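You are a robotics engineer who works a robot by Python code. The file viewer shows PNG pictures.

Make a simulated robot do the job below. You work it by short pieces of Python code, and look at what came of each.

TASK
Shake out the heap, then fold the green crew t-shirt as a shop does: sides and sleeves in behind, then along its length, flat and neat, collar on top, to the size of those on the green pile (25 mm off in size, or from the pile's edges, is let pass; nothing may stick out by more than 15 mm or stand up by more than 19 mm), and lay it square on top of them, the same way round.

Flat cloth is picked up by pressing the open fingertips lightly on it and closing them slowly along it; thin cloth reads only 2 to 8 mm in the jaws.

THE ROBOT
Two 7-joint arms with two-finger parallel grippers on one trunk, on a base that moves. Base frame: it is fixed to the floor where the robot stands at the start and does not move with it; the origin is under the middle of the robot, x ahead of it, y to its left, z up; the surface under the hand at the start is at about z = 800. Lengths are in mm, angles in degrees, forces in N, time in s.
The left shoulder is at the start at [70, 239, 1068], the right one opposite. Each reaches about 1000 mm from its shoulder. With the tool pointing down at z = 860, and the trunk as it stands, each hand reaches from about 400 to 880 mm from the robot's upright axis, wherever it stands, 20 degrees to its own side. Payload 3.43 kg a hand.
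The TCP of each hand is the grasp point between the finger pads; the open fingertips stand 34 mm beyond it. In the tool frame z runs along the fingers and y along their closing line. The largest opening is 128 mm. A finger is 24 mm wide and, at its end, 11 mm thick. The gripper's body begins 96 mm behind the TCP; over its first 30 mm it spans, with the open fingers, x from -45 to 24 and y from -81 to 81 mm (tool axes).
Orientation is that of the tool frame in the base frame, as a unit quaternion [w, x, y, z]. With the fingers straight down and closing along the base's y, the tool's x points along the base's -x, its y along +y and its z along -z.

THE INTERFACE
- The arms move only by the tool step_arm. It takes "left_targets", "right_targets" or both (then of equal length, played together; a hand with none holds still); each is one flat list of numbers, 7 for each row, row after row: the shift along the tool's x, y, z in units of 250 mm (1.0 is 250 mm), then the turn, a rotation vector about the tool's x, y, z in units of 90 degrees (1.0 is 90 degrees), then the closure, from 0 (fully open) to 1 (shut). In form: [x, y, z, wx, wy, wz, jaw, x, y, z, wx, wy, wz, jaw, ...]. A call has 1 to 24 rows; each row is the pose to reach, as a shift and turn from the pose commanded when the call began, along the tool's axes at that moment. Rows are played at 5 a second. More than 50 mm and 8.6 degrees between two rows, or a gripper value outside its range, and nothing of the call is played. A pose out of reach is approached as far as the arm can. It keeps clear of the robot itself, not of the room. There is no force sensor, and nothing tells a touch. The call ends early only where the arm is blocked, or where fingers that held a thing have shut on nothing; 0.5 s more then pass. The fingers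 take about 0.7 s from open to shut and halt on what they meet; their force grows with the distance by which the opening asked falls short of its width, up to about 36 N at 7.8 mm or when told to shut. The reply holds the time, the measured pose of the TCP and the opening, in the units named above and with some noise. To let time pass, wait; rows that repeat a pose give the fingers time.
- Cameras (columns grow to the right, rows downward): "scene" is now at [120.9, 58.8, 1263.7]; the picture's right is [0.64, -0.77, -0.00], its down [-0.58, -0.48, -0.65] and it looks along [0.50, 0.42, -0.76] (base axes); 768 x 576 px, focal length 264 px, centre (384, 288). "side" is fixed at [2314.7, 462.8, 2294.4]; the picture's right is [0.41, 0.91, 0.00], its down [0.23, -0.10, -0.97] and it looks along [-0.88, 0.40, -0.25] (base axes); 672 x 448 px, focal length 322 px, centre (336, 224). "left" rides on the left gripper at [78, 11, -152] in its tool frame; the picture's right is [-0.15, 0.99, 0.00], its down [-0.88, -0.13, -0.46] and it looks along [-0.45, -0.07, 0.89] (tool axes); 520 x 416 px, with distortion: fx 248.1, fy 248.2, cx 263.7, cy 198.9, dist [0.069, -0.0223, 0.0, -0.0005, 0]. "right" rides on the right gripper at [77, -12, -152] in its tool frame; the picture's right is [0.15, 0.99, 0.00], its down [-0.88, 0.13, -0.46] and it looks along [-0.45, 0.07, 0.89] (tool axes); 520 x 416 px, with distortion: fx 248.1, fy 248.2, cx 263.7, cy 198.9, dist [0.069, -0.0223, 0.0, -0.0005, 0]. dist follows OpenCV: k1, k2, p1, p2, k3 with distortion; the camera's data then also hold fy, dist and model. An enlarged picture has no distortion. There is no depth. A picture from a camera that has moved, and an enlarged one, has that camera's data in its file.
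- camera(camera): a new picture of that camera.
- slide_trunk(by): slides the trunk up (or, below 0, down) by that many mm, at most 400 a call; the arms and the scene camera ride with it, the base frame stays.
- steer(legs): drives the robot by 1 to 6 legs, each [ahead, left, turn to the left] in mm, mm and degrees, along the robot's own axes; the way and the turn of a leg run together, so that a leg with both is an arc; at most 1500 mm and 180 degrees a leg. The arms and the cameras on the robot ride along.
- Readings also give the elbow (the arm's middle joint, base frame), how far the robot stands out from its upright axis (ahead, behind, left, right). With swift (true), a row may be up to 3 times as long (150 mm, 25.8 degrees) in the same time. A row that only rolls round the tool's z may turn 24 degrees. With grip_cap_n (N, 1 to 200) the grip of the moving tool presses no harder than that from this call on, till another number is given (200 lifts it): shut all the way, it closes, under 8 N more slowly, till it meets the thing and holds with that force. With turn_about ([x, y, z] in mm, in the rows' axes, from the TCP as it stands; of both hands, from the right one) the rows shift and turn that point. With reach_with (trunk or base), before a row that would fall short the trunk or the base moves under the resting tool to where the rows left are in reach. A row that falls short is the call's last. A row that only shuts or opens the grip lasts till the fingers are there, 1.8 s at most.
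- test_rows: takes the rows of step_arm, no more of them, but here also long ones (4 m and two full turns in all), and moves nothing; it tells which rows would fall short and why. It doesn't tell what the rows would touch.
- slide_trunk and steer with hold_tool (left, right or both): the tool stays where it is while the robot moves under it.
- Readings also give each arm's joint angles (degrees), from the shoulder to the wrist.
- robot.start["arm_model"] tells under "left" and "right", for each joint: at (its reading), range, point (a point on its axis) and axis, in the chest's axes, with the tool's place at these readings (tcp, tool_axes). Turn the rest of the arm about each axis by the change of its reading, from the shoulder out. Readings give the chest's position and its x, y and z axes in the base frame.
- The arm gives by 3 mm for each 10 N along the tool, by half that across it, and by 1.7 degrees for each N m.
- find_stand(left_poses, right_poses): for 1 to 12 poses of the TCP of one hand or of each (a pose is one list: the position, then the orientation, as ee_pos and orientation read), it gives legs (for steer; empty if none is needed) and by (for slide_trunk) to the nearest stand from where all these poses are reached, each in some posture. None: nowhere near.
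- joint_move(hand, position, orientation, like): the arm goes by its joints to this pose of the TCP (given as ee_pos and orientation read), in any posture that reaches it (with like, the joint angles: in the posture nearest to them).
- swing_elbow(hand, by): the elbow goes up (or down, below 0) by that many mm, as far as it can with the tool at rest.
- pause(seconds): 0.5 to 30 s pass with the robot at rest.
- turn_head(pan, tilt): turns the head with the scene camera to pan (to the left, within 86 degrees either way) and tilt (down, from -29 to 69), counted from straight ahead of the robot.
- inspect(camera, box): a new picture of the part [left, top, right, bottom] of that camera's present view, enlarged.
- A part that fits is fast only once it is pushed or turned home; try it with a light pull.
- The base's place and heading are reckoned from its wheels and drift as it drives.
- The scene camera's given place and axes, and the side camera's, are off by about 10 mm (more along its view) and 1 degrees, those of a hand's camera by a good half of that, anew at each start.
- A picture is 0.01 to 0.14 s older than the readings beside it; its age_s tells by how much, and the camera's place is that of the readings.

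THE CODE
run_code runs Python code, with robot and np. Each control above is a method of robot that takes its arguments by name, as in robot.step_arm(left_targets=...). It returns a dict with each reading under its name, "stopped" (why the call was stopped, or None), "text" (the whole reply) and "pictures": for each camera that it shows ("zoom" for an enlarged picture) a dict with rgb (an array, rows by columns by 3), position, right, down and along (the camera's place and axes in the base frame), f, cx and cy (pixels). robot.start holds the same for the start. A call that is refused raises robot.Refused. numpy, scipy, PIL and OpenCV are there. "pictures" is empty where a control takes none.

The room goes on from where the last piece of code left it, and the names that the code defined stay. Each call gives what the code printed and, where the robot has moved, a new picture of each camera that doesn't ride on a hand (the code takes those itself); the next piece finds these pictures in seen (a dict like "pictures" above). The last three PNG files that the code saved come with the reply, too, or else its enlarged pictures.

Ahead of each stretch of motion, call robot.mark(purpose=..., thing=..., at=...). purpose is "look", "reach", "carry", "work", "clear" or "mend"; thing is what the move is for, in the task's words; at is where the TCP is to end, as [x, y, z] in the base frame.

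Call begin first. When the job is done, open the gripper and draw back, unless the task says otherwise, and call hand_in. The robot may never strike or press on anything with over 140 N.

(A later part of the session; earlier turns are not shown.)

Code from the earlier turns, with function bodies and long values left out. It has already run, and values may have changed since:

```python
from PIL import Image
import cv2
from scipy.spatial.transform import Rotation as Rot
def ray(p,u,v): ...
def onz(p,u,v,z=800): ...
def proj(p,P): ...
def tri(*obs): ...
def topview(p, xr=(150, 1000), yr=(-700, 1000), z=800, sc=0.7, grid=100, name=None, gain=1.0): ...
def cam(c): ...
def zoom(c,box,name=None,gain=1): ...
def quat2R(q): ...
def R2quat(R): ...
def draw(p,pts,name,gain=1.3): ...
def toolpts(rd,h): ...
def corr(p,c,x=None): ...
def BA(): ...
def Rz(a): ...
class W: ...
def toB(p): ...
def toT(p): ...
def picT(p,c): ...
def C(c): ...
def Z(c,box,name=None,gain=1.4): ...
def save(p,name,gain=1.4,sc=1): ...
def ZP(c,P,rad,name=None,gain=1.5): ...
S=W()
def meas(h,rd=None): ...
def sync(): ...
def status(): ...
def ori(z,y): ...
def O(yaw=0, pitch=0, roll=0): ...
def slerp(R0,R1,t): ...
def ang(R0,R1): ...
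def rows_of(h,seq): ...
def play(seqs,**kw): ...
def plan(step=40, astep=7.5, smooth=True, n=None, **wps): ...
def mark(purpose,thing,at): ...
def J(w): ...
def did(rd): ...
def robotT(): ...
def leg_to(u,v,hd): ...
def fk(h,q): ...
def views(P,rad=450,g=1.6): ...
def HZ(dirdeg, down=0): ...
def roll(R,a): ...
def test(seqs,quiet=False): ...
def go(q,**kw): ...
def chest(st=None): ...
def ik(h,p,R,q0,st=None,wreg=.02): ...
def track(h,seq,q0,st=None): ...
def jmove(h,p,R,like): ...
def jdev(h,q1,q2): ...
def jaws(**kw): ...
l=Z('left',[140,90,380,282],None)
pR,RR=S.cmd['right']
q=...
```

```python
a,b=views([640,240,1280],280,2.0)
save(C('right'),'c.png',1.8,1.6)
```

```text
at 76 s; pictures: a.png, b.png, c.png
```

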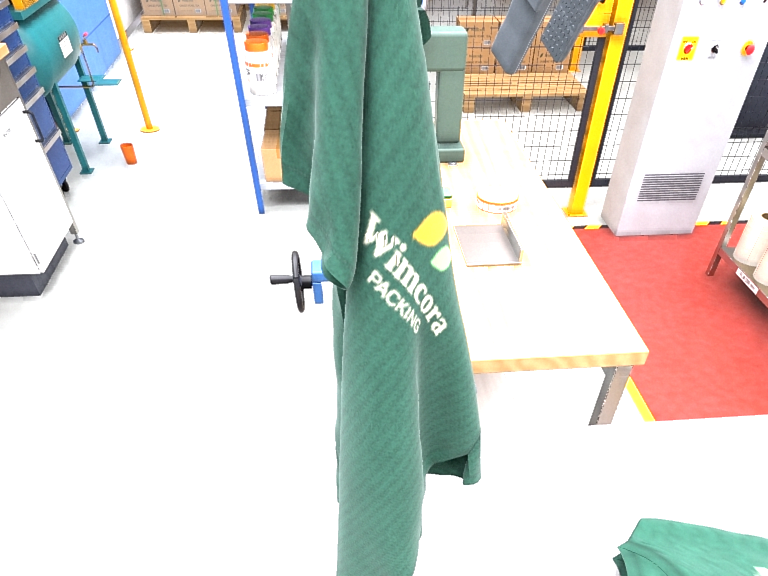

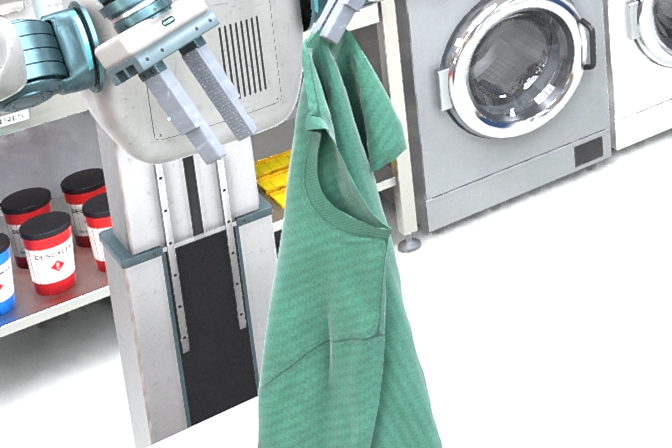

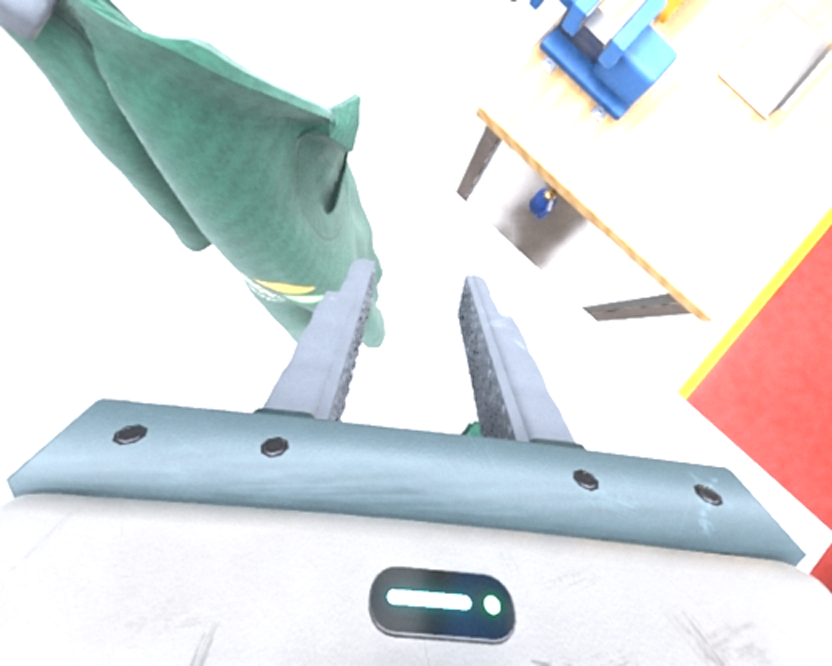

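```python
X,r=tri((b,388,232),(C('right'),331/1.6,210/1.6));print(X,r)
pR,RR=S.cmd['right']
RL=HZ(-60,68)
q=plan(step=35,astep=8.3,left=[([620,280,1590],roll(HZ(-68,55),20),None),([590,290,1620],roll(HZ(-63,63),65),None),([570,290,1630],roll(RL,140),None)],
       right=[(pR-RR[:,2]*30+[0,-60,0],None,J(45)),([560,-30,1400],HZ(55,35),J(50)),([490,20,1290],HZ(70,10),J(60))])
mark('reach','green crew t-shirt (other shoulder)',[540,180,1270])
go(q);status()
```

```text
[ 695.5  257.2 1275. ] [20.6, 20.6]
left [ 570.2  290.  1629.7] z [0.19, -0.32, -0.93] y [0.36, 0.9, -0.24] w 3.0 q [127, 12, -72, 60, -67, 106, -138] elb [ 375.9  583.  1633. ]
right [ 489.    17.9 1291.7] z [0.34, 0.92, -0.18] y [0.94, -0.35, -0.0] w 60.0 q [89, 84, -94, 122, -15, 32, -83] elb [ 119.5 -377.9 1365. ]
t 83.0 robot [-28.8 281.4] 0.0 chest z 1368.3 stopped None
at 83 s; pictures: scene, side
```

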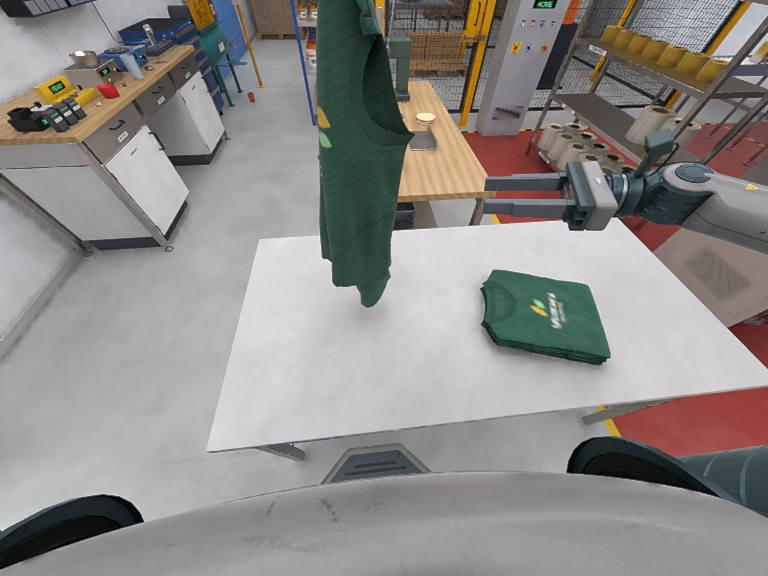

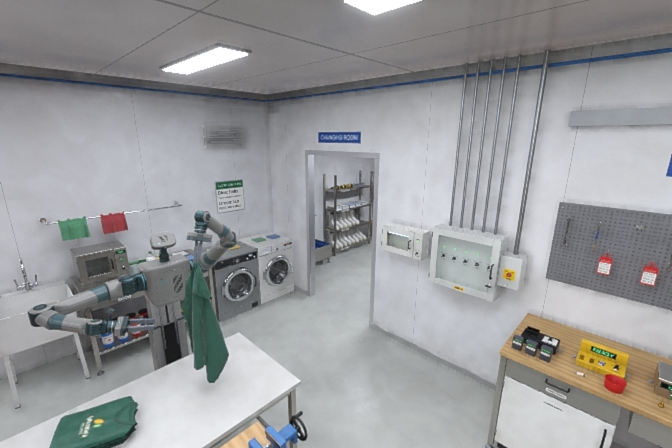

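```python
a=ZP('scene',[540,250,1230],150,'a.png',2.3);b=ZP('side',[560,270,1250],190,'b.png',2.0)
r_=ZP('right',[540,250,1230],160,None);save(r_,'c.png',2.0,1.7)
```

```text
at 85 s; pictures: a.png, b.png, c.png
```

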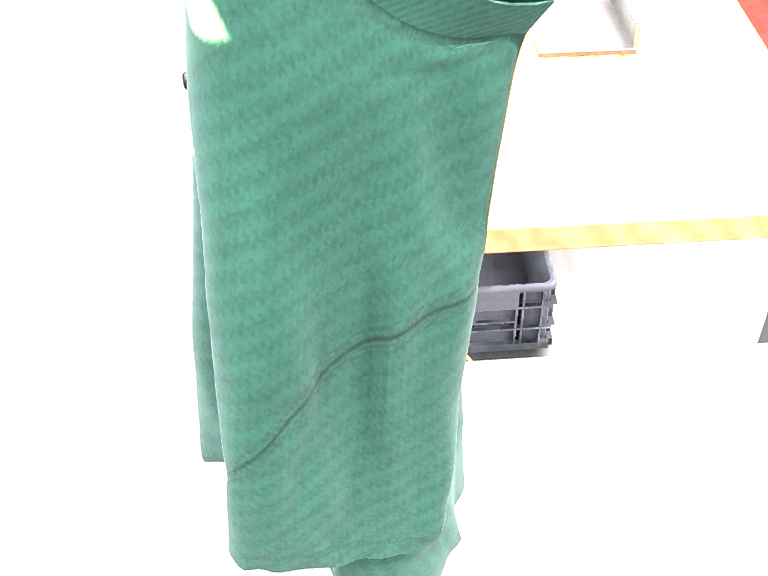

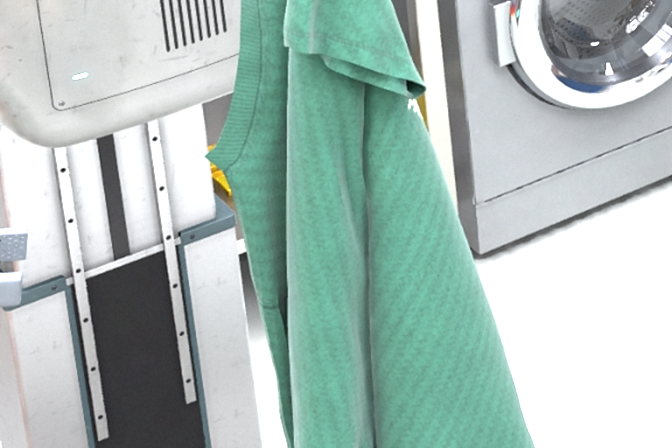

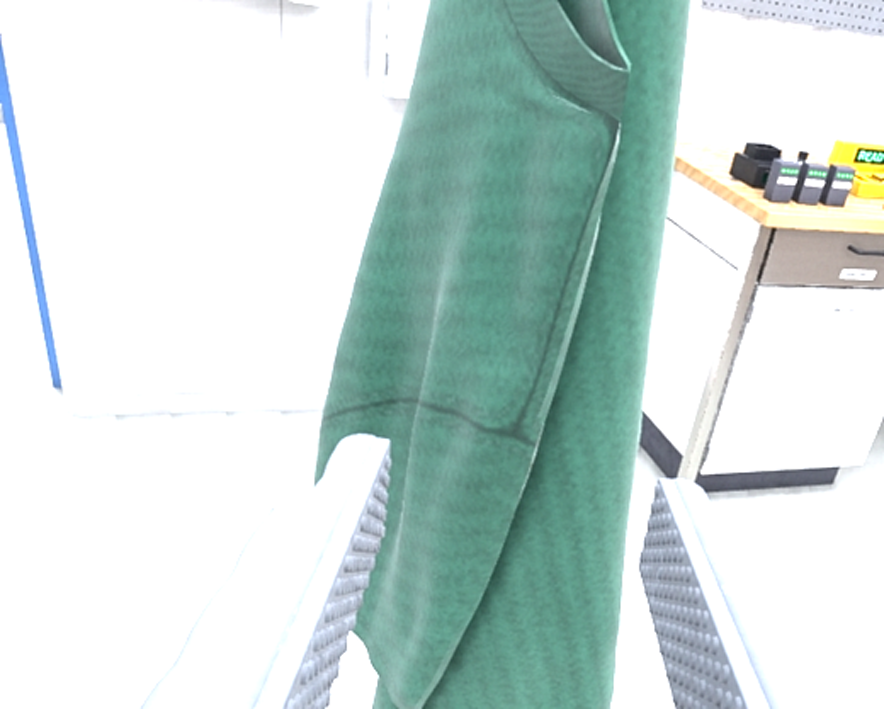

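```python
k=1/1.7;pr_,Rr=meas('right')
for n,o in [('T',[(a,474,296),(r_,518*k,433*k)]),('T3',[(a,474,296),(r_,518*k,433*k),(b,262,305)]),('tip',[(a,553,2),(r_,630*k,68*k),(b,206,156)]),('neck',[(a,524,35),(r_,617*k,120*k)]),('arm',[(a,365,339),(r_,415*k,401*k)]),('pit',[(a,229,472),(r_,325*k,418*k)]),('back',[(b,280,308),(r_,535*k,445*k)])]:
    X,r=tri(*o);print(n,X,r,'tool',Rr.T@(X-pr_))
```

```text
T [ 560.9  201.4 1211.7] [3.7, 3.7] tool [-43.8   4.2 208.1]
T3 [ 562.5  201.5 1209.7] [3.2, 4.6, 2.1] tool [-45.7   5.7 209. ]
tip [ 567.1  171.2 1358.5] [1.0, 0.6, 0.8] tool [ 96.1  20.3 156.3]
neck [ 571.7  181.7 1341.9] [0.2, 0.2] tool [ 81.7  20.9 170.4]
arm [ 534.8  262.  1200.5] [2.0, 2.0] tool [-46.4 -41.2 257.1]
pit [ 503.6  344.2 1143.3] [2.5, 2.5] tool [-91.  -98.8 332.6]
back [ 574.8  209.9 1204.7] [1.1, 1.1] tool [-48.4  14.3 221.9]
at 85 s; pictures: none, as the robot has not moved
```

```python
Rg=HZ(90,10);tg=np.array([563,193,1224.])
mark('reach','green crew t-shirt (other shoulder)',tg)
q=plan(step=35,right=[(tg-Rg[:,2]*65,Rg,J(46))])['right']
q+=[(tg-Rg[:,2]*d,Rg,J(46)) for d in (40,20,8,0)]
go({'right':q});status()
r_=Z('right',[140,90,380,282],None);save(r_,'c.png',1.7,1.8)
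a=ZP('scene',tg,100,'a.png',2.3)
```

```text
left [ 569.9  289.3 1630. ] z [0.18, -0.32, -0.93] y [0.37, 0.9, -0.24] w 3.0 q [127, 12, -72, 60, -67, 106, -138] elb [ 375.9  583.  1634. ]
right [ 561.7  190.8 1225.5] z [-0.0, 0.99, -0.17] y [1.0, 0.0, 0.0] w 46.0 q [83, 53, -96, 103, -10, 38, -94] elb [ 323.1 -277.2 1331. ]
t 87.7 robot [-28.8 281.4] 0.0 chest z 1369.3 stopped None
at 88 s; pictures: scene, side, c.png, a.png
```

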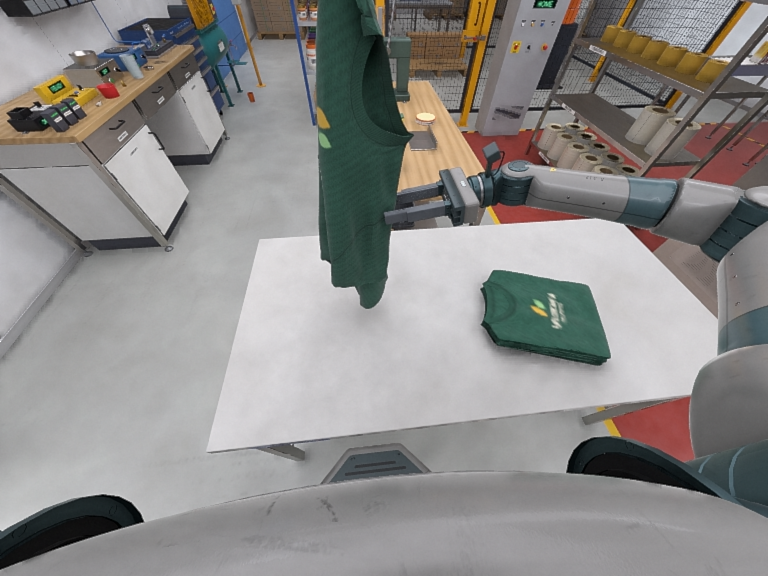

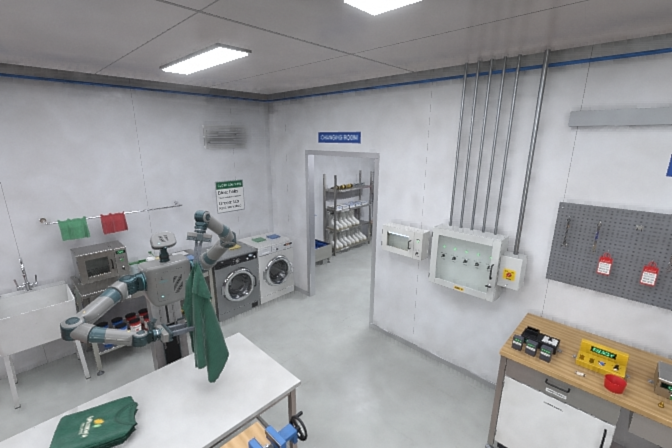

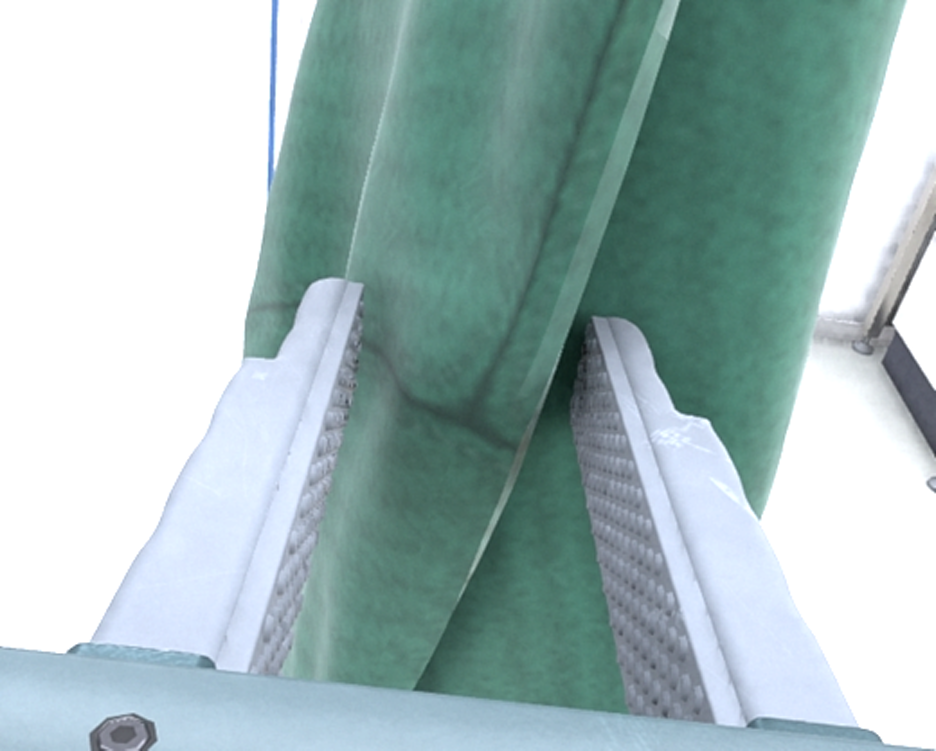

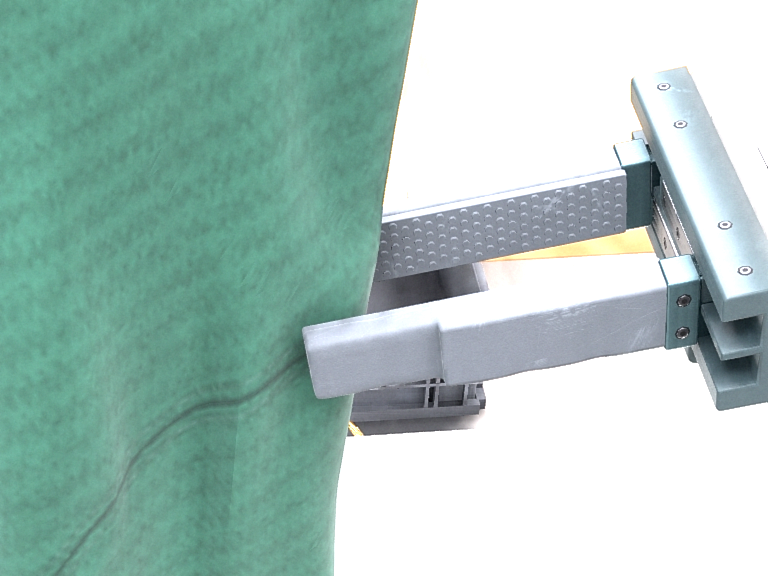

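```python
play({'right':[(tg+Rg[:,2]*6,Rg,J(36)),(tg+Rg[:,2]*6,Rg,J(0))]});status()
def tip(p,R,d=24): return np.asarray(p)+R[:,2]*d
print(np.linalg.norm(tip(*S.cmd['left'])-tip(*S.cmd['right'])))
RL0=S.cmd['left'][1]
q=plan(step=35,astep=8.3,
  left=[([570,360,1620],roll(HZ(-68,68),95),None),([570,440,1595],roll(HZ(-76,68),45),None),([570,485,1570],HZ(-85,68),None)],
  right=[([563,130,1320],HZ(88,30),None),([567,100,1450],HZ(86,50),None),([570,85,1570],HZ(85,68),None)])
print([round(np.linalg.norm(tip(*a_[:2])-tip(*b_[:2]))) for a_,b_ in zip(q['left'],q['right'])])
if 1.5<S.rd['right_gripper_width']<8:
    mark('work','green crew t-shirt (spread by the shoulders)',[570,85,1570])
    go(q);status()
    a,b=views([570,285,1200],450,1.7)
```

```text
left [ 570.4  289.7 1629.9] z [0.18, -0.32, -0.93] y [0.37, 0.9, -0.24] w 3.0 q [127, 12, -72, 60, -67, 106, -138] elb [ 375.9  583.  1634. ]
right [ 562.1  196.9 1224.1] z [-0.0, 0.99, -0.17] y [1.0, 0.0, -0.0] w 2.7 q [83, 52, -96, 103, -10, 38, -94] elb [ 326.4 -274.2 1329. ]
t 90.5 robot [-28.8 281.4] 0.0 chest z 1369.3 stopped None
393.67523389167826
[379, 368, 359, 354, 349, 343, 338, 336, 338, 342, 347, 352, 359, 369, 382]
left [ 570.1  485.6 1570.2] z [0.03, -0.37, -0.93] y [-1.0, -0.08, 0.0] w 3.0 q [131, 35, -93, 70, -48, 103, -38] elb [ 323.7  740.1 1610. ]
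right [ 568.    84.  1571.7] z [0.03, 0.37, -0.93] y [1.0, -0.09, -0.0] w 2.7 q [143, 31, -118, 70, -33, 94, -48] elb [ 279.2 -154.3 1665. ]
t 94.4 robot [-28.8 281.4] 0.0 chest z 1367.9 stopped None
at 95 s; pictures: scene, side, a.png, b.png
```

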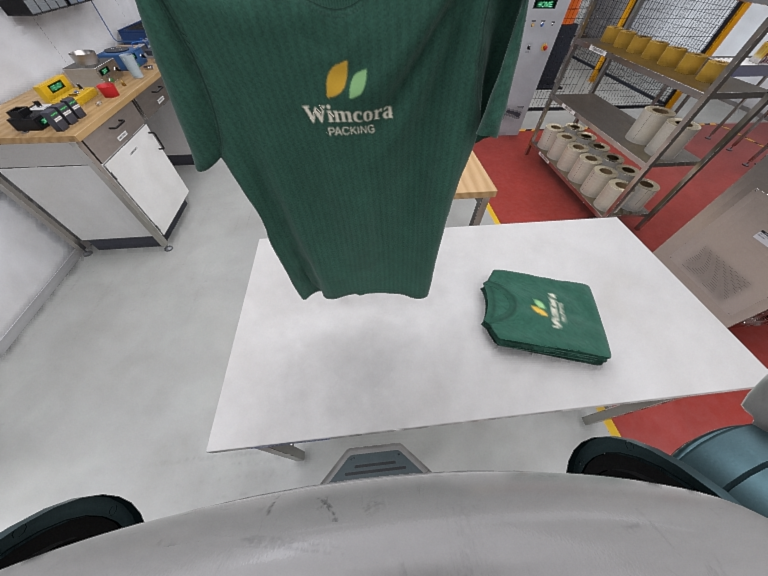

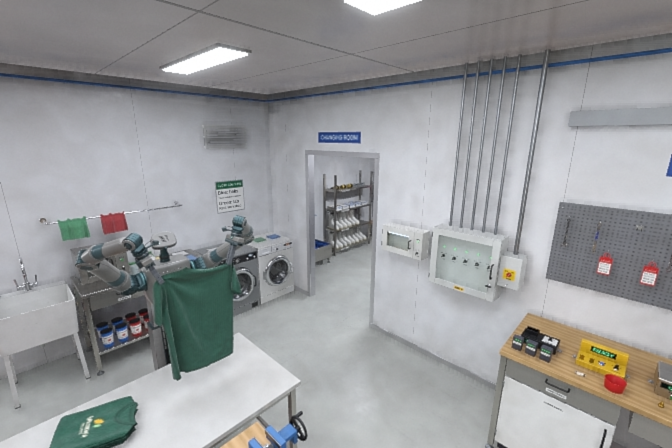

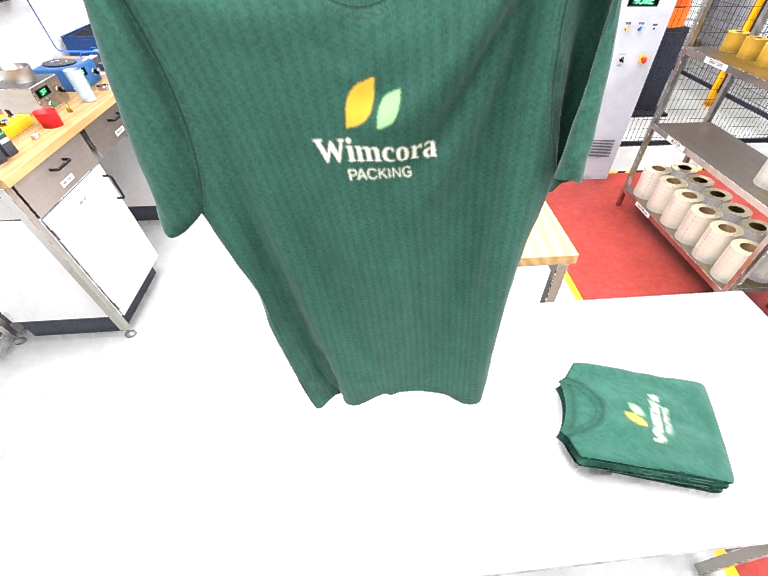

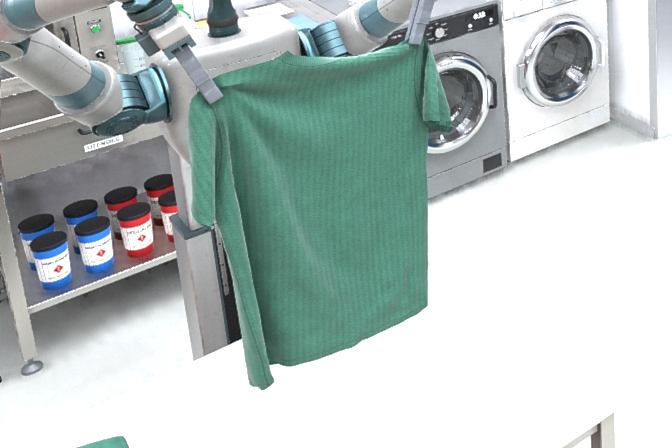

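```python
a=C('scene');b=ZP('side',[600,285,1000],220,'b.png',2.0)
a2=ZP('scene',[600,285,930],260,'a.png',2.3)
b2=ZP('side',[600,285,1400],220,'c.png',2.0)
def onx(p,u,v,x):
    o,d=ray(p,u,v); return o+d*(x-o[0])/d[0]
for uv in [(365,293),(330,298),(425,297),(303,299),(222,158),(476,148),(198,172),(497,137)]: print(uv,onx(a,*uv,575))
```

```text
(365, 293) [575.  276.6 910.1]
(330, 298) [575.  383.3 897.5]
(425, 297) [575.   86.1 864.5]
(303, 299) [575.  462.7 902.6]
(222, 158) [ 575.   500.1 1329.3]
(476, 148) [ 575.    57.2 1330.7]
(198, 172) [ 575.   551.1 1306.5]
(497, 137) [ 575.    24.5 1348.5]
at 97 s; pictures: b.png, a.png, c.png
```

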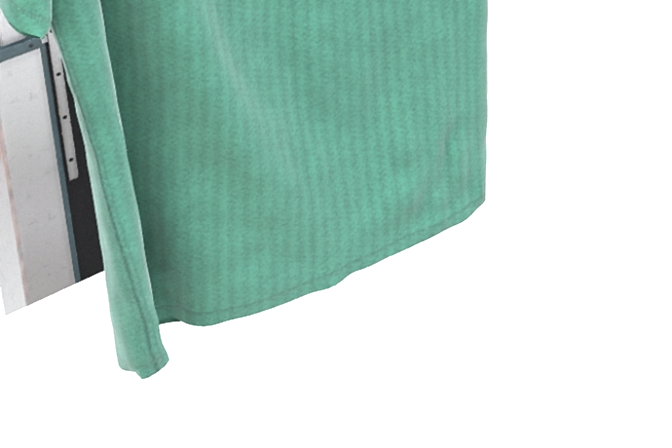

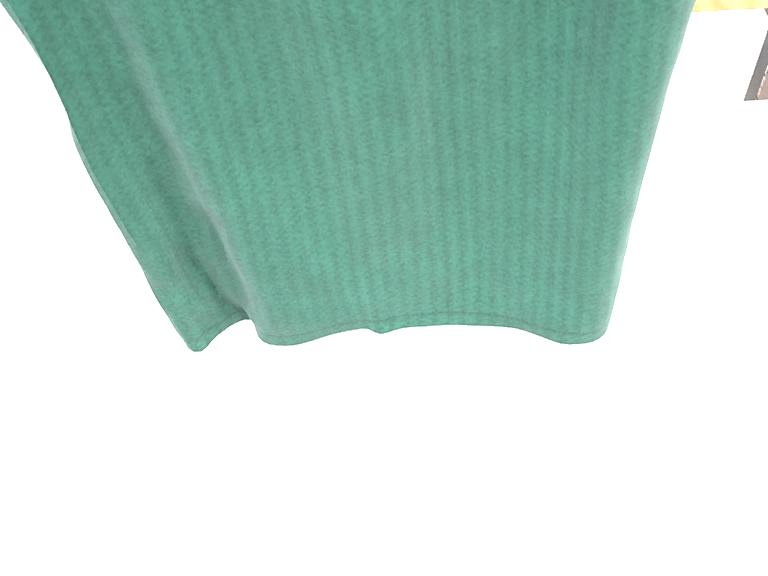

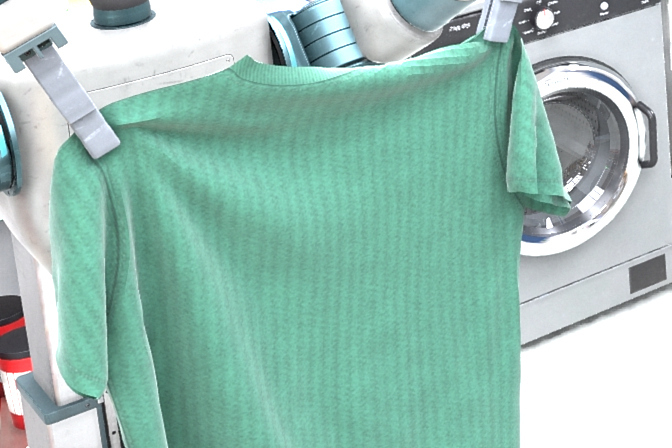

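```python
pL,RL=S.cmd['left'];pR,RR=S.cmd['right']
RL2=HZ(-100,72);RR2=HZ(100,72)
pL2=tip(pL,RL)-RL2[:,2]*24;pR2=tip(pR,RR)-RR2[:,2]*24
off=[(-40,25),(-70,40),(20,30),(20,-10),(-70,35),(-70,35),(20,-10),(20,-10),(-15,0),(-20,0)]
q={h:[(p2+np.array([du,0,dz]),slerp(R1,R2,min(1,(i+1)/2)),1.) for i,(du,dz) in enumerate(off)] for h,p2,R1,R2 in (('left',pL2,RL,RL2),('right',pR2,RR,RR2))}
mark('work','green crew t-shirt (shake out)',pR2+[-20,0,0])
go(q,swift=True);status()
```

```text
left [ 562.6  484.9 1566.1] z [-0.06, -0.3, -0.95] y [-0.99, 0.17, 0.01] w 3.0 q [134, 32, -99, 68, -43, 107, -54] elb [ 318.6  723.9 1629. ]
right [ 561.6   86.4 1566.9] z [-0.06, 0.3, -0.95] y [0.99, 0.17, -0.01] w 2.7 q [142, 30, -115, 68, -34, 102, -60] elb [ 291.2 -142.8 1663. ]
t 99.8 robot [-23.1 284.6] -0.1 chest z 1367.3 stopped None
at 100 s; pictures: scene, side
```

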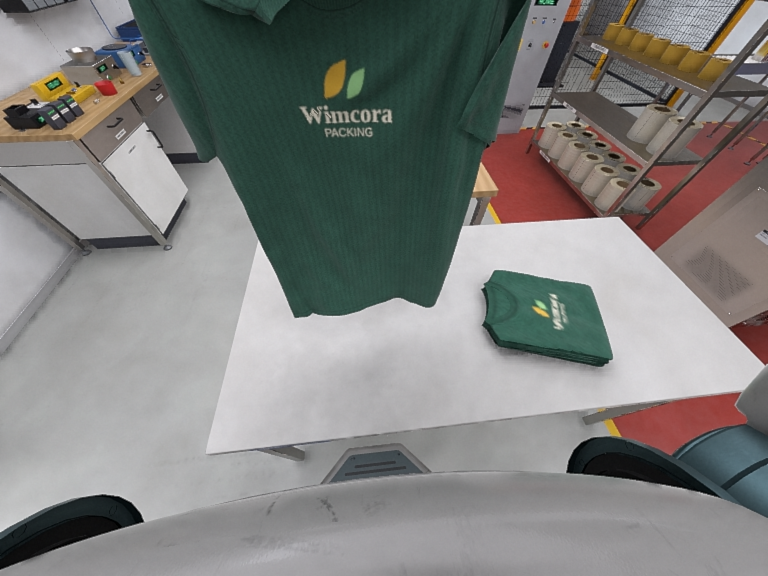

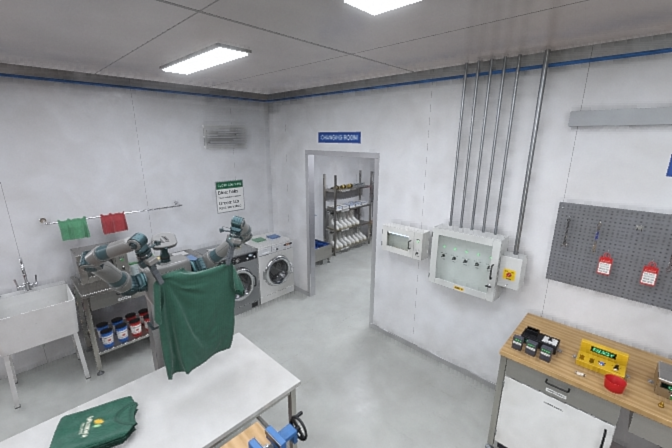

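```python
sync()
b=ZP('side',[580,285,1250],420,'b.png',1.9)
save(C('scene'),'a.png',2.0)
l=C('left');r_=C('right')
Image.fromarray(cv2.resize(np.clip(np.hstack([l['rgb'],r_['rgb']])*1.6,0,255).astype(np.uint8),None,fx=1.2,fy=1.2)).save('c.png')
```

```text
at 104 s; pictures: b.png, a.png, c.png
```

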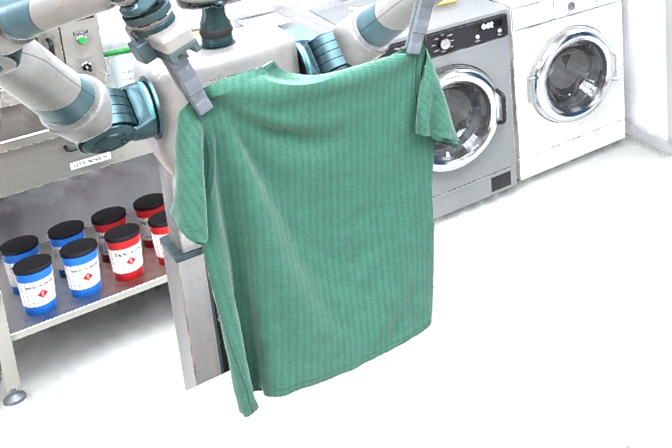

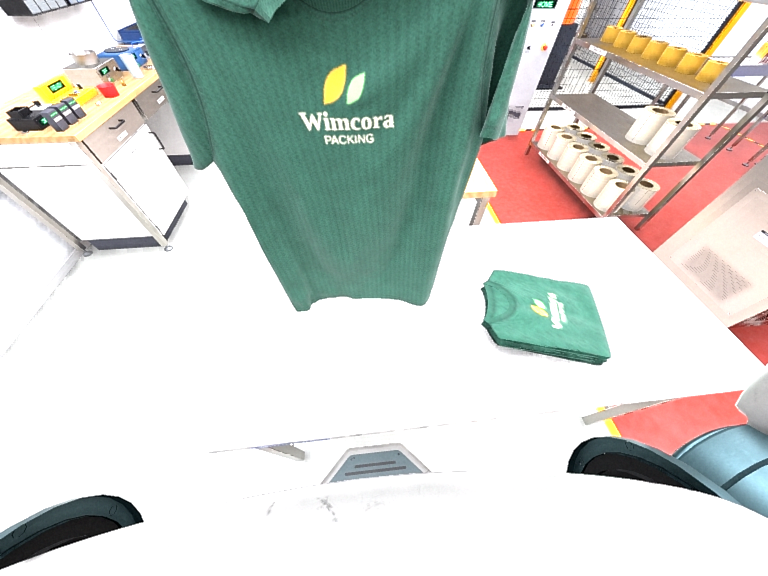

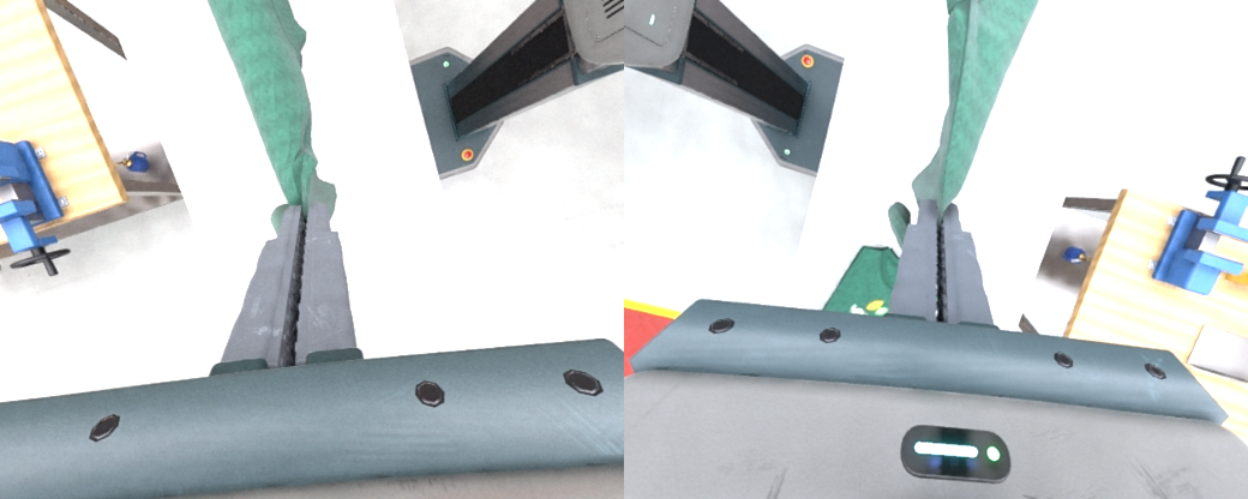

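```python
def Rx(a): return Rot.from_euler('x',a,degrees=True).as_matrix()
UC=592;HS=191
def hold(v,z,tilt=0,uc=None,hs=None):
    uc=UC if uc is None else uc;hs=HS if hs is None else hs
    RL=Rx(tilt)@HZ(-5,75);RR=Rx(tilt)@HZ(185,86)
    return (np.array([uc-hs,v,z])-RL[:,2]*24,RL),(np.array([uc+hs,v,z])-RR[:,2]*24,RR)
qL=np.array(S.rd['left_joint angles']);qR=np.array(S.rd['right_joint angles'])
for st in [(0,360,55,1100),(0,360,65,1100),(0,360,65,1200),(-20,380,75,1150)]:
    print(st)
    a_,b_=qL,qR
    for v,z,t in [(770,1200,0),(750,920,5),(650,880,20),(550,880,25),(500,830,30)]:
        L,R_=hold(v,z,t)
        a_,e,m=ik('left',*L,a_,st);b_,e2,m2=ik('right',*R_,b_,st)
        print(' ',v,z,np.round(a_).astype(int),round(e),round(m),np.round(b_).astype(int),round(e2),round(m2))
```

```text
(0, 360, 55, 1100)
  770 1200 [ 134    8 -102   77  -48   81    7] 0 31 [ 119   16 -112   10  -70  112 -137] 53 3
  750 920 [ 112    8 -105  104  -84   64   34] 0 31 [ 102   36 -107   47  -71   88 -121] 0 27
  650 880 [ 108   -8 -102  112 -100   79   58] 0 15 [  98   62  -98   79  -76   72 -116] 0 43
  550 880 [ 103  -21  -96  110 -103   95   67] 0 2 [  95   78  -94   91  -75   70 -120] 0 45
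  500 830 [  79  -21  -92  112 -123  113   62] 48 2 [  86   85  -93   94  -72   60 -129] 0 43
(0, 360, 65, 1100)
  770 1200 [133  -4 -99  67 -46  82   0] 0 19 [ 124   26 -144   11  -46  113 -139] 27 2
  750 920 [ 111   -3 -103   96  -81   64   27] 0 20 [ 110   53 -115   61  -70   85 -116] 0 30
  650 880 [ 104  -16  -97  105 -103   83   50] 0 7 [ 103   78 -103   86  -77   73 -114] 0 42
  550 880 [  95  -21  -90  111 -111   97   57] 44 2 [ 100   93  -97   95  -77   72 -121] 0 43
  500 830 [  69  -21  -90  115 -135  113   48] 90 2 [  94  101 -100   97  -72   61 -131] 0 41
(0, 360, 65, 1200)
  770 1200 [ 126   -1 -100   80  -54   72    7] 0 22 [ 118   34 -122   26  -63  107 -131] 0 8
  750 920 [  99   -3 -104   96  -95   64   31] 0 20 [  97   55 -108   63  -75   78 -115] 0 37
  650 880 [  87  -16 -101  104 -118   88   50] 0 7 [  88   78 -100   85  -79   61 -117] 0 47
  550 880 [  63  -21  -91  108 -140  113   43] 35 2 [  83   92  -97   94  -75   56 -125] 0 47
  500 830 [  48  -21  -97  107 -158  113   36] 64 2 [  77   97 -102   94  -65   43 -140] 0 32
(-20, 380, 75, 1150)
  770 1200 [129 -17 -94  61 -50  80  -2] 0 6 [ 131   47 -129   30  -68  112 -132] 0 3
  750 920 [ 99 -16 -95  85 -91  71  22] 0 7 [ 108   73 -111   69  -79   85 -115] 0 30
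  650 880 [  81  -21  -90  102 -121   93   37] 40 2 [ 100   95 -103   88  -79   71 -120] 0 44
  550 880 [  71  -21  -90  113 -132  100   40] 109 2 [  98  109 -100   94  -76   70 -130] 0 38
  500 830 [  43  -21  -94  114 -162  110   24] 130 2 [ 103  117 -109   93  -73   63 -141] 0 30
at 104 s; pictures: none, as the robot has not moved
```

```python
for st in [(0,365,48,1367),(0,365,55,1367),(-30,400,52,1367)]:
    print(st)
    a_,b_=qL,qR
    for v,z,t,uc in [(790,1450,0,480),(770,1250,0,560),(760,1100,0,592),(750,940,5,592),(680,900,15,592),(620,890,20,592),(570,885,25,592),(570,825,35,592)]:
        L,R_=hold(v,z,t,uc)
        a_,e,m=ik('left',*L,a_,st);b_,e2,m2=ik('right',*R_,b_,st)
        print(' ',v,z,np.round(a_).astype(int),round(e),round(m),np.round(b_).astype(int),round(e2),round(m2))
```

```text
(0, 365, 48, 1367)
  790 1450 [ 137   31 -100  103  -52   81   17] 0 33 [ 119    3 -126   11  -48  113 -129] 18 2
  770 1250 [ 117   23 -103  110  -75   67   31] 0 34 [ 104   12 -114   20  -62   99 -131] 0 16
  760 1100 [  99   19 -104  109  -95   65   38] 0 35 [  91   12 -106   13  -72   90 -137] 1 11
  750 940 [  81   15 -107  105 -118   66   44] 0 38 [  78   16  -98   18  -76   75 -137] 0 16
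  680 900 [  76    4 -111  106 -131   78   58] 0 27 [  73   39  -93   53  -82   60 -127] 0 45
  620 890 [  73   -5 -114  105 -133   86   65] 0 18 [  68   49  -88   65  -83   55 -127] 0 45
  570 885 [  69  -13 -114  101 -136   95   67] 0 10 [  62   57  -83   72  -81   50 -132] 0 40
  570 825 [  59  -17 -120   90 -145  100   64] 0 6 [  44   54  -64   64  -76   45 -149] 0 23
(0, 365, 55, 1367)
  790 1450 [ 136   23 -100   98  -51   79   12] 0 34 [ 122   14 -124   23  -52  112 -123] 0 3
  770 1250 [ 117   15 -103  105  -73   65   26] 0 38 [ 109   29 -115   42  -64   94 -120] 0 21
  760 1100 [  99   10 -104  103  -92   63   33] 0 33 [  95   32 -107   40  -73   86 -123] 0 29
  750 940 [  81    7 -107   99 -116   65   39] 0 30 [  79   34 -100   41  -78   71 -125] 0 39
  680 900 [  74   -2 -110  101 -130   78   52] 0 21 [  72   50  -93   62  -82   58 -123] 0 49
  620 890 [  70  -10 -111  100 -135   87   57] 0 13 [  66   60  -89   72  -81   51 -125] 0 47
  570 885 [  64  -17 -111   97 -140   96   58] 0 6 [  58   67  -84   77  -78   45 -132] 0 40
  570 825 [  55  -20 -117   86 -151  100   55] 0 3 [  35   63  -59   69  -72   40 -149] 0 23
(-30, 400, 52, 1367)
  790 1450 [ 136   21 -100   98  -51   78   18] 0 34 [ 121   11 -134   16  -44  113 -132] 2 2
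  770 1250 [ 117   13 -103  104  -73   65   31] 0 36 [ 108   26 -117   36  -63   95 -127] 0 20
  760 1100 [ 100    8 -105  102  -92   63   38] 0 31 [  94   28 -108   32  -72   87 -131] 0 28
  750 940 [  81    5 -107   98 -116   66   44] 0 28 [  79   30  -99   32  -77   73 -133] 0 30
  680 900 [  73   -5 -109   98 -129   79   54] 0 18 [  71   48  -92   56  -79   60 -130] 0 42
  620 890 [  68  -13 -109   96 -135   89   57] 0 10 [  65   57  -86   65  -79   55 -133] 0 39
  570 885 [  61  -20 -109   92 -141   98   57] 0 3 [  56   64  -78   70  -76   50 -140] 0 32
  570 825 [  45  -21 -108   80 -162  104   46] 1 2 [  34   58  -49   61  -75   49 -156] 0 16
at 104 s; pictures: none, as the robot has not moved
```

```python
L,R_=hold(750,960,0)
mark('carry','green crew t-shirt (to the table end)',R_[0])
did(robot.steer(legs=[leg_to(0,355,54)]));status()
did(robot.turn_head(pan=-35,tilt=52))
def rotz_about(P,c,a): return (c+Rz(a)@(P[0]-c),Rz(a)@P[1])
w1=hold(830,1490,0,420);cc=np.array([420,830,0.]);w1=[rotz_about(P,cc,-16) for P in w1]
ws=[w1,hold(790,1300,0,530),hold(770,1120,0,585),hold(750,960,0)]
q=plan(step=32,astep=6,left=[(*w[0],None) for w in ws],right=[(*w[1],None) for w in ws])
print([round(np.linalg.norm(tip(*a_[:2])-tip(*b_[:2]))) for a_,b_ in zip(q['left'],q['right'])])
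go(q);status()
```

```text
left [ 157.3  946.8 1570.7] z [0.22, -0.22, -0.95] y [-0.7, -0.71, 0.0] w 3.0 q [134, 32, -99, 68, -43, 107, -54] elb [-172.3  887.7 1630. ]
right [ 484.6  720.  1572.4] z [-0.28, 0.13, -0.95] y [0.42, 0.91, 0.0] w 2.7 q [142, 30, -115, 68, -34, 101, -60] elb [ 527.  374. 1664.]
t 107.6 robot [ -2.7 351.2] 55.3 chest z 1367.6 stopped None
[380, 378, 378, 379, 380, 380, 379, 378, 378, 379, 380, 382, 382, 382, 382, 382, 382, 382, 382, 382, 382, 382, 382]
left [396.4 750.4 983. ] z [0.26, -0.02, -0.97] y [-0.09, -1.0, -0.01] w 3.0 q [99, 0, -127, 98, -98, 40, 41] elb [  97.   886.1 1418. ]
right [785.3 750.3 983.6] z [-0.07, -0.01, -1.0] y [-0.09, 1.0, 0.0] w 2.7 q [86, 29, -119, 34, -62, 72, -129] elb [ 600.5  492.5 1326. ]
t 115.1 robot [ -2.7 351.2] 55.3 chest z 1367.5 stopped None
at 115 s; pictures: scene, side
```

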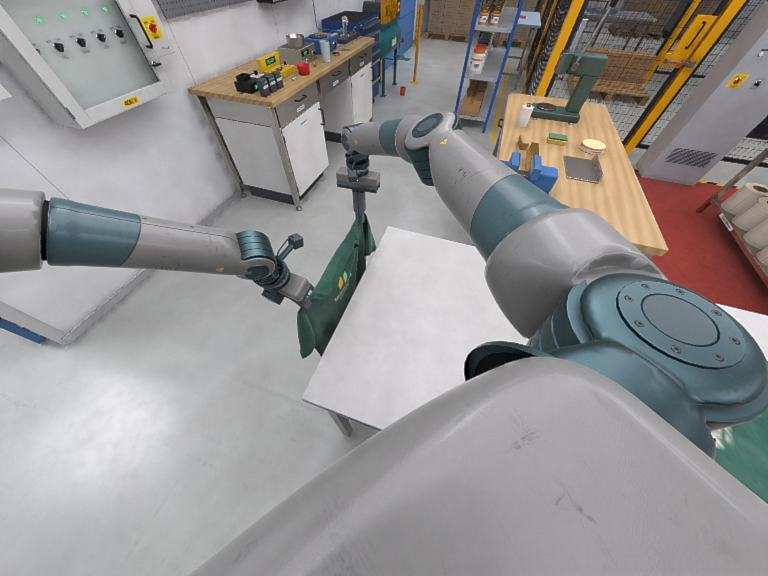

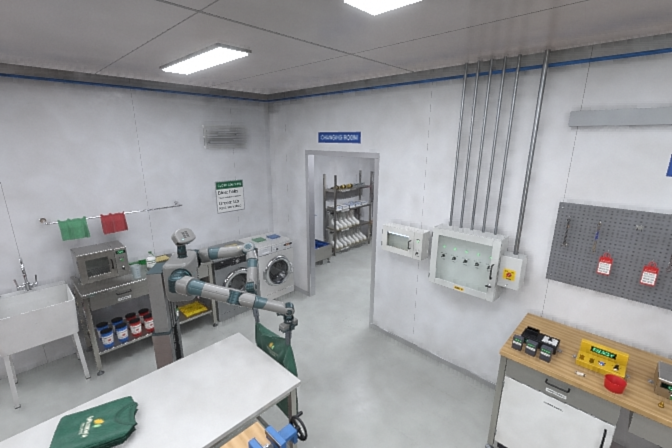

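```python
status()
sc=C('scene')
topview(sc,xr=(100,1100),yr=(200,1000),sc=.8,name='c.png')
a=ZP('scene',[590,720,880],300,'a.png',1.8)
b=ZP('side',[590,740,880],220,'b.png',1.7)
```

```text
left [396.4 750.4 983. ] z [0.26, -0.02, -0.97] y [-0.09, -1.0, -0.01] w 3.0 q [99, 0, -127, 98, -98, 40, 41] elb [  97.   886.1 1418. ]
right [785.3 750.3 983.6] z [-0.07, -0.01, -1.0] y [-0.09, 1.0, 0.0] w 2.7 q [86, 29, -119, 34, -62, 72, -129] elb [ 600.5  492.5 1326. ]
t 115.1 robot [ -2.7 351.2] 55.3 chest z 1367.5 stopped None
at 117 s; pictures: c.png, a.png, b.png
```

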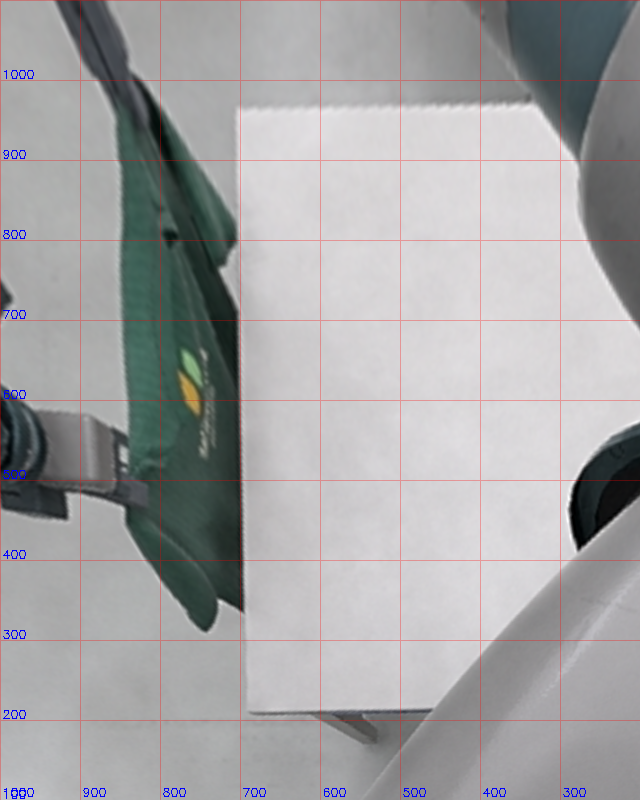

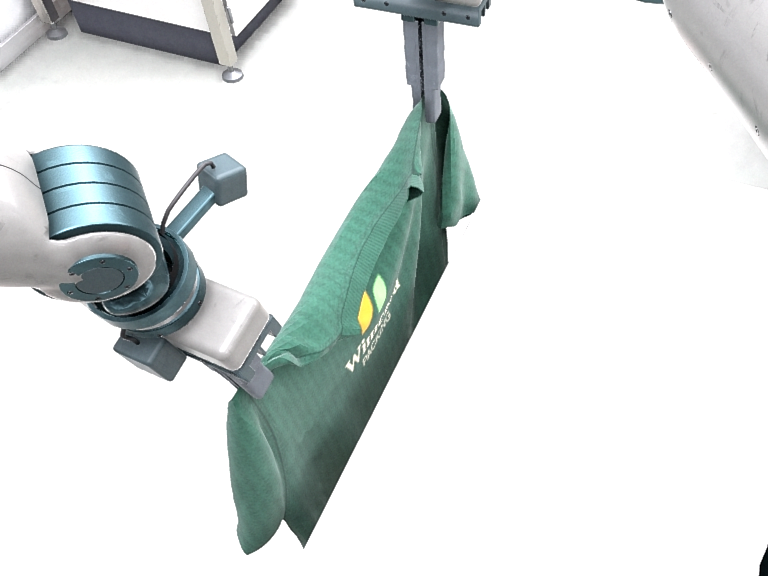

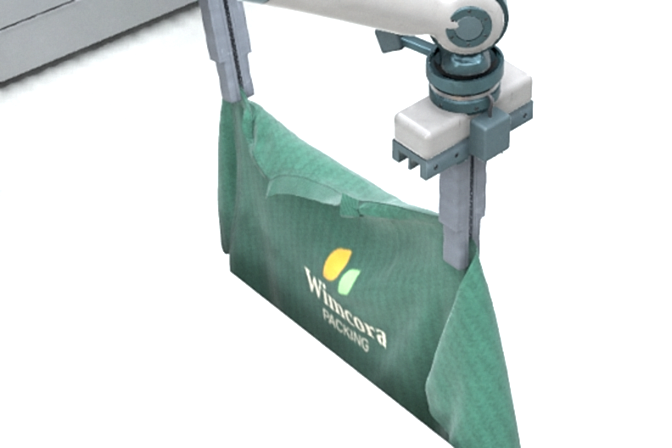

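```python
def reloc(seenT,trueT):
    A=np.array(seenT,float)[:,:2];B=np.array(trueT,float)[:,:2];ca,cb=A.mean(0),B.mean(0)
    H=(B-cb).T@(A-ca);th=np.degrees(np.arctan2(H[0,1]-H[1,0],H[0,0]+H[1,1]))
    Rr=Rz(th);t=np.append(ca,0)-Rr@np.append(cb,0)      # old = Rr@new + t
    W.t=W.R@t+W.t;W.R=W.R@Rr
    for h in S.cmd: p,R=S.cmd[h];S.cmd[h]=(Rr.T@(p-t),Rr.T@R)
    print('reloc',round(th,2),(ca-cb).round(1),'res',((Rr[:2,:2]@B.T).T+t[:2]-A).round(1).tolist())
# the side camera is fixed in the room: keep its first table frame
R_side,t_side=Rz(21.0),np.zeros(3)
def picT(p,c):
    q=corr(p,c);R_,t_=(R_side,t_side) if c=='side' else (W.R,W.t)
    q['position']=R_.T@(q['position']-t_)
    for k in('right','down','along'): q[k]=R_.T@q[k]
    q['cam']=c
    return q
reloc([(210,691),(965,704)],[(222,688),(977,688)])
ws=[hold(705,915,8,596),hold(640,895,18,596),hold(590,890,25,596)]
q=plan(step=22,astep=5,left=[(*w[0],None) for w in ws],right=[(*w[1],None) for w in ws])
mark('work','green crew t-shirt (draw flat onto the table, face down)',ws[-1][1][0])
go(q);status()
a=ZP('scene',[590,650,850],300,'a.png',1.8)
b=ZP('side',[590,650,850],220,'b.png',1.7)
```

```text
reloc 0.99 [-12.    9.5] res [[0.1, 0.0], [-0.1, -0.0]]
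left [400.6 580.3 911.3] z [0.26, 0.39, -0.88] y [-0.09, -0.9, -0.42] w 3.0 q [74, -17, -118, 99, -133, 88, 65] elb [ 193.3  770.4 1242. ]
right [788.8 579.5 911.2] z [-0.07, 0.41, -0.91] y [-0.09, 0.9, 0.42] w 2.7 q [81, 63, -117, 76, -63, 36, -134] elb [ 661.4  236.3 1319. ]
t 120.0 robot [  3.4 351.8] 54.3 chest z 1367.7 stopped None
at 120 s; pictures: scene, side, a.png, b.png
```

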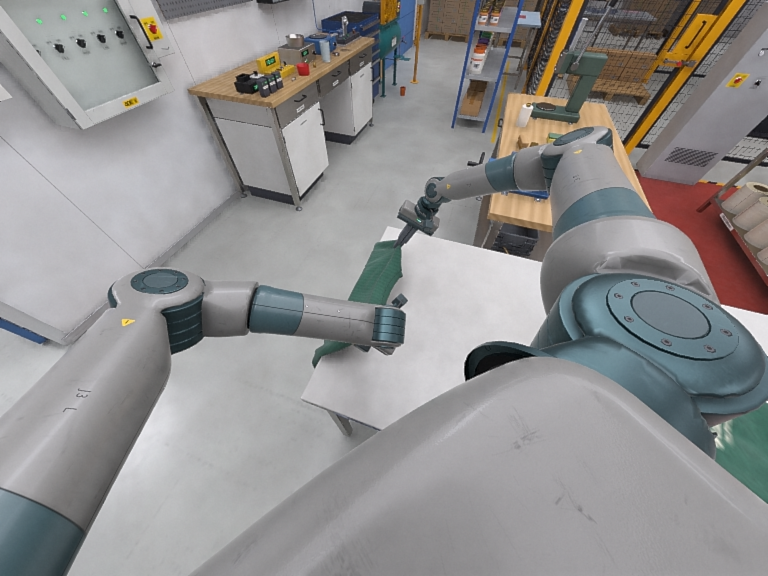

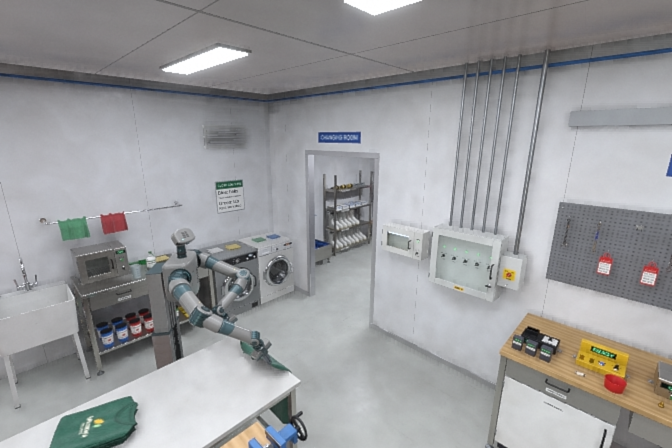

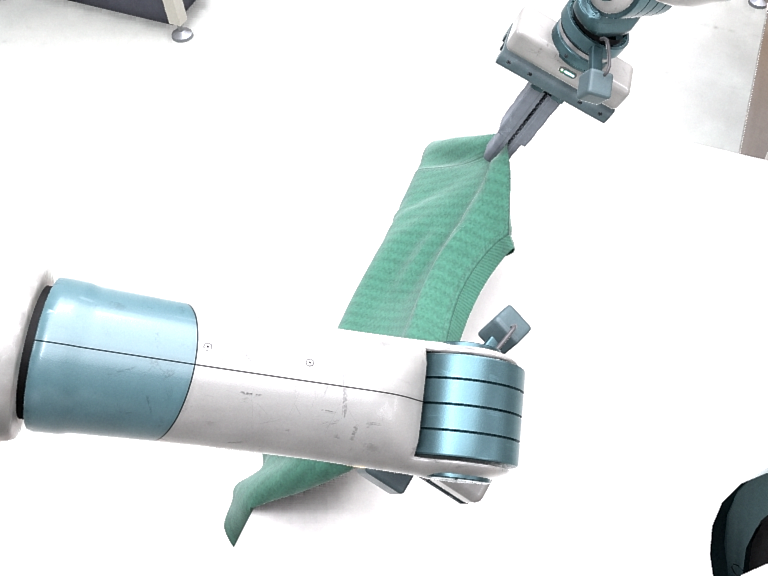

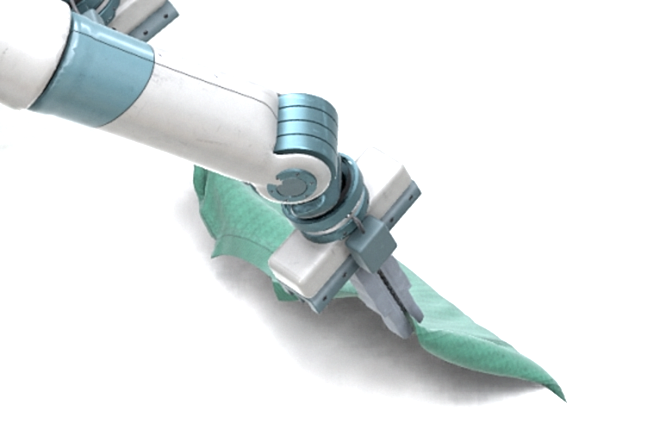

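```python
x,y,hd=robotT()
mark('work','green crew t-shirt (draw flat onto the table, face down)',S.cmd['right'][0]+[0,-580,0])
did(robot.steer(legs=[leg_to(x,y-580,hd)]));status()
sc=C('scene')
topview(sc,xr=(100,1100),yr=(-300,800),sc=.8,name='c.png',gain=1.3)
a=ZP('scene',[590,200,830],400,'a.png',1.8)
b=ZP('side',[590,280,830],280,'b.png',1.7)
```

```text
left [401.9   6.7 910.9] z [0.26, 0.39, -0.89] y [-0.09, -0.9, -0.42] w 3.0 q [74, -17, -118, 99, -133, 88, 65] elb [ 194.   195.3 1242. ]
right [789.9   6.6 910.2] z [-0.07, 0.41, -0.91] y [-0.09, 0.9, 0.42] w 2.7 q [81, 62, -117, 76, -63, 36, -134] elb [ 663.4 -338.3 1319. ]
t 123.9 robot [   5.  -222.2] 54.6 chest z 1367.7 stopped None
at 125 s; pictures: scene, side, c.png, a.png, b.png
```

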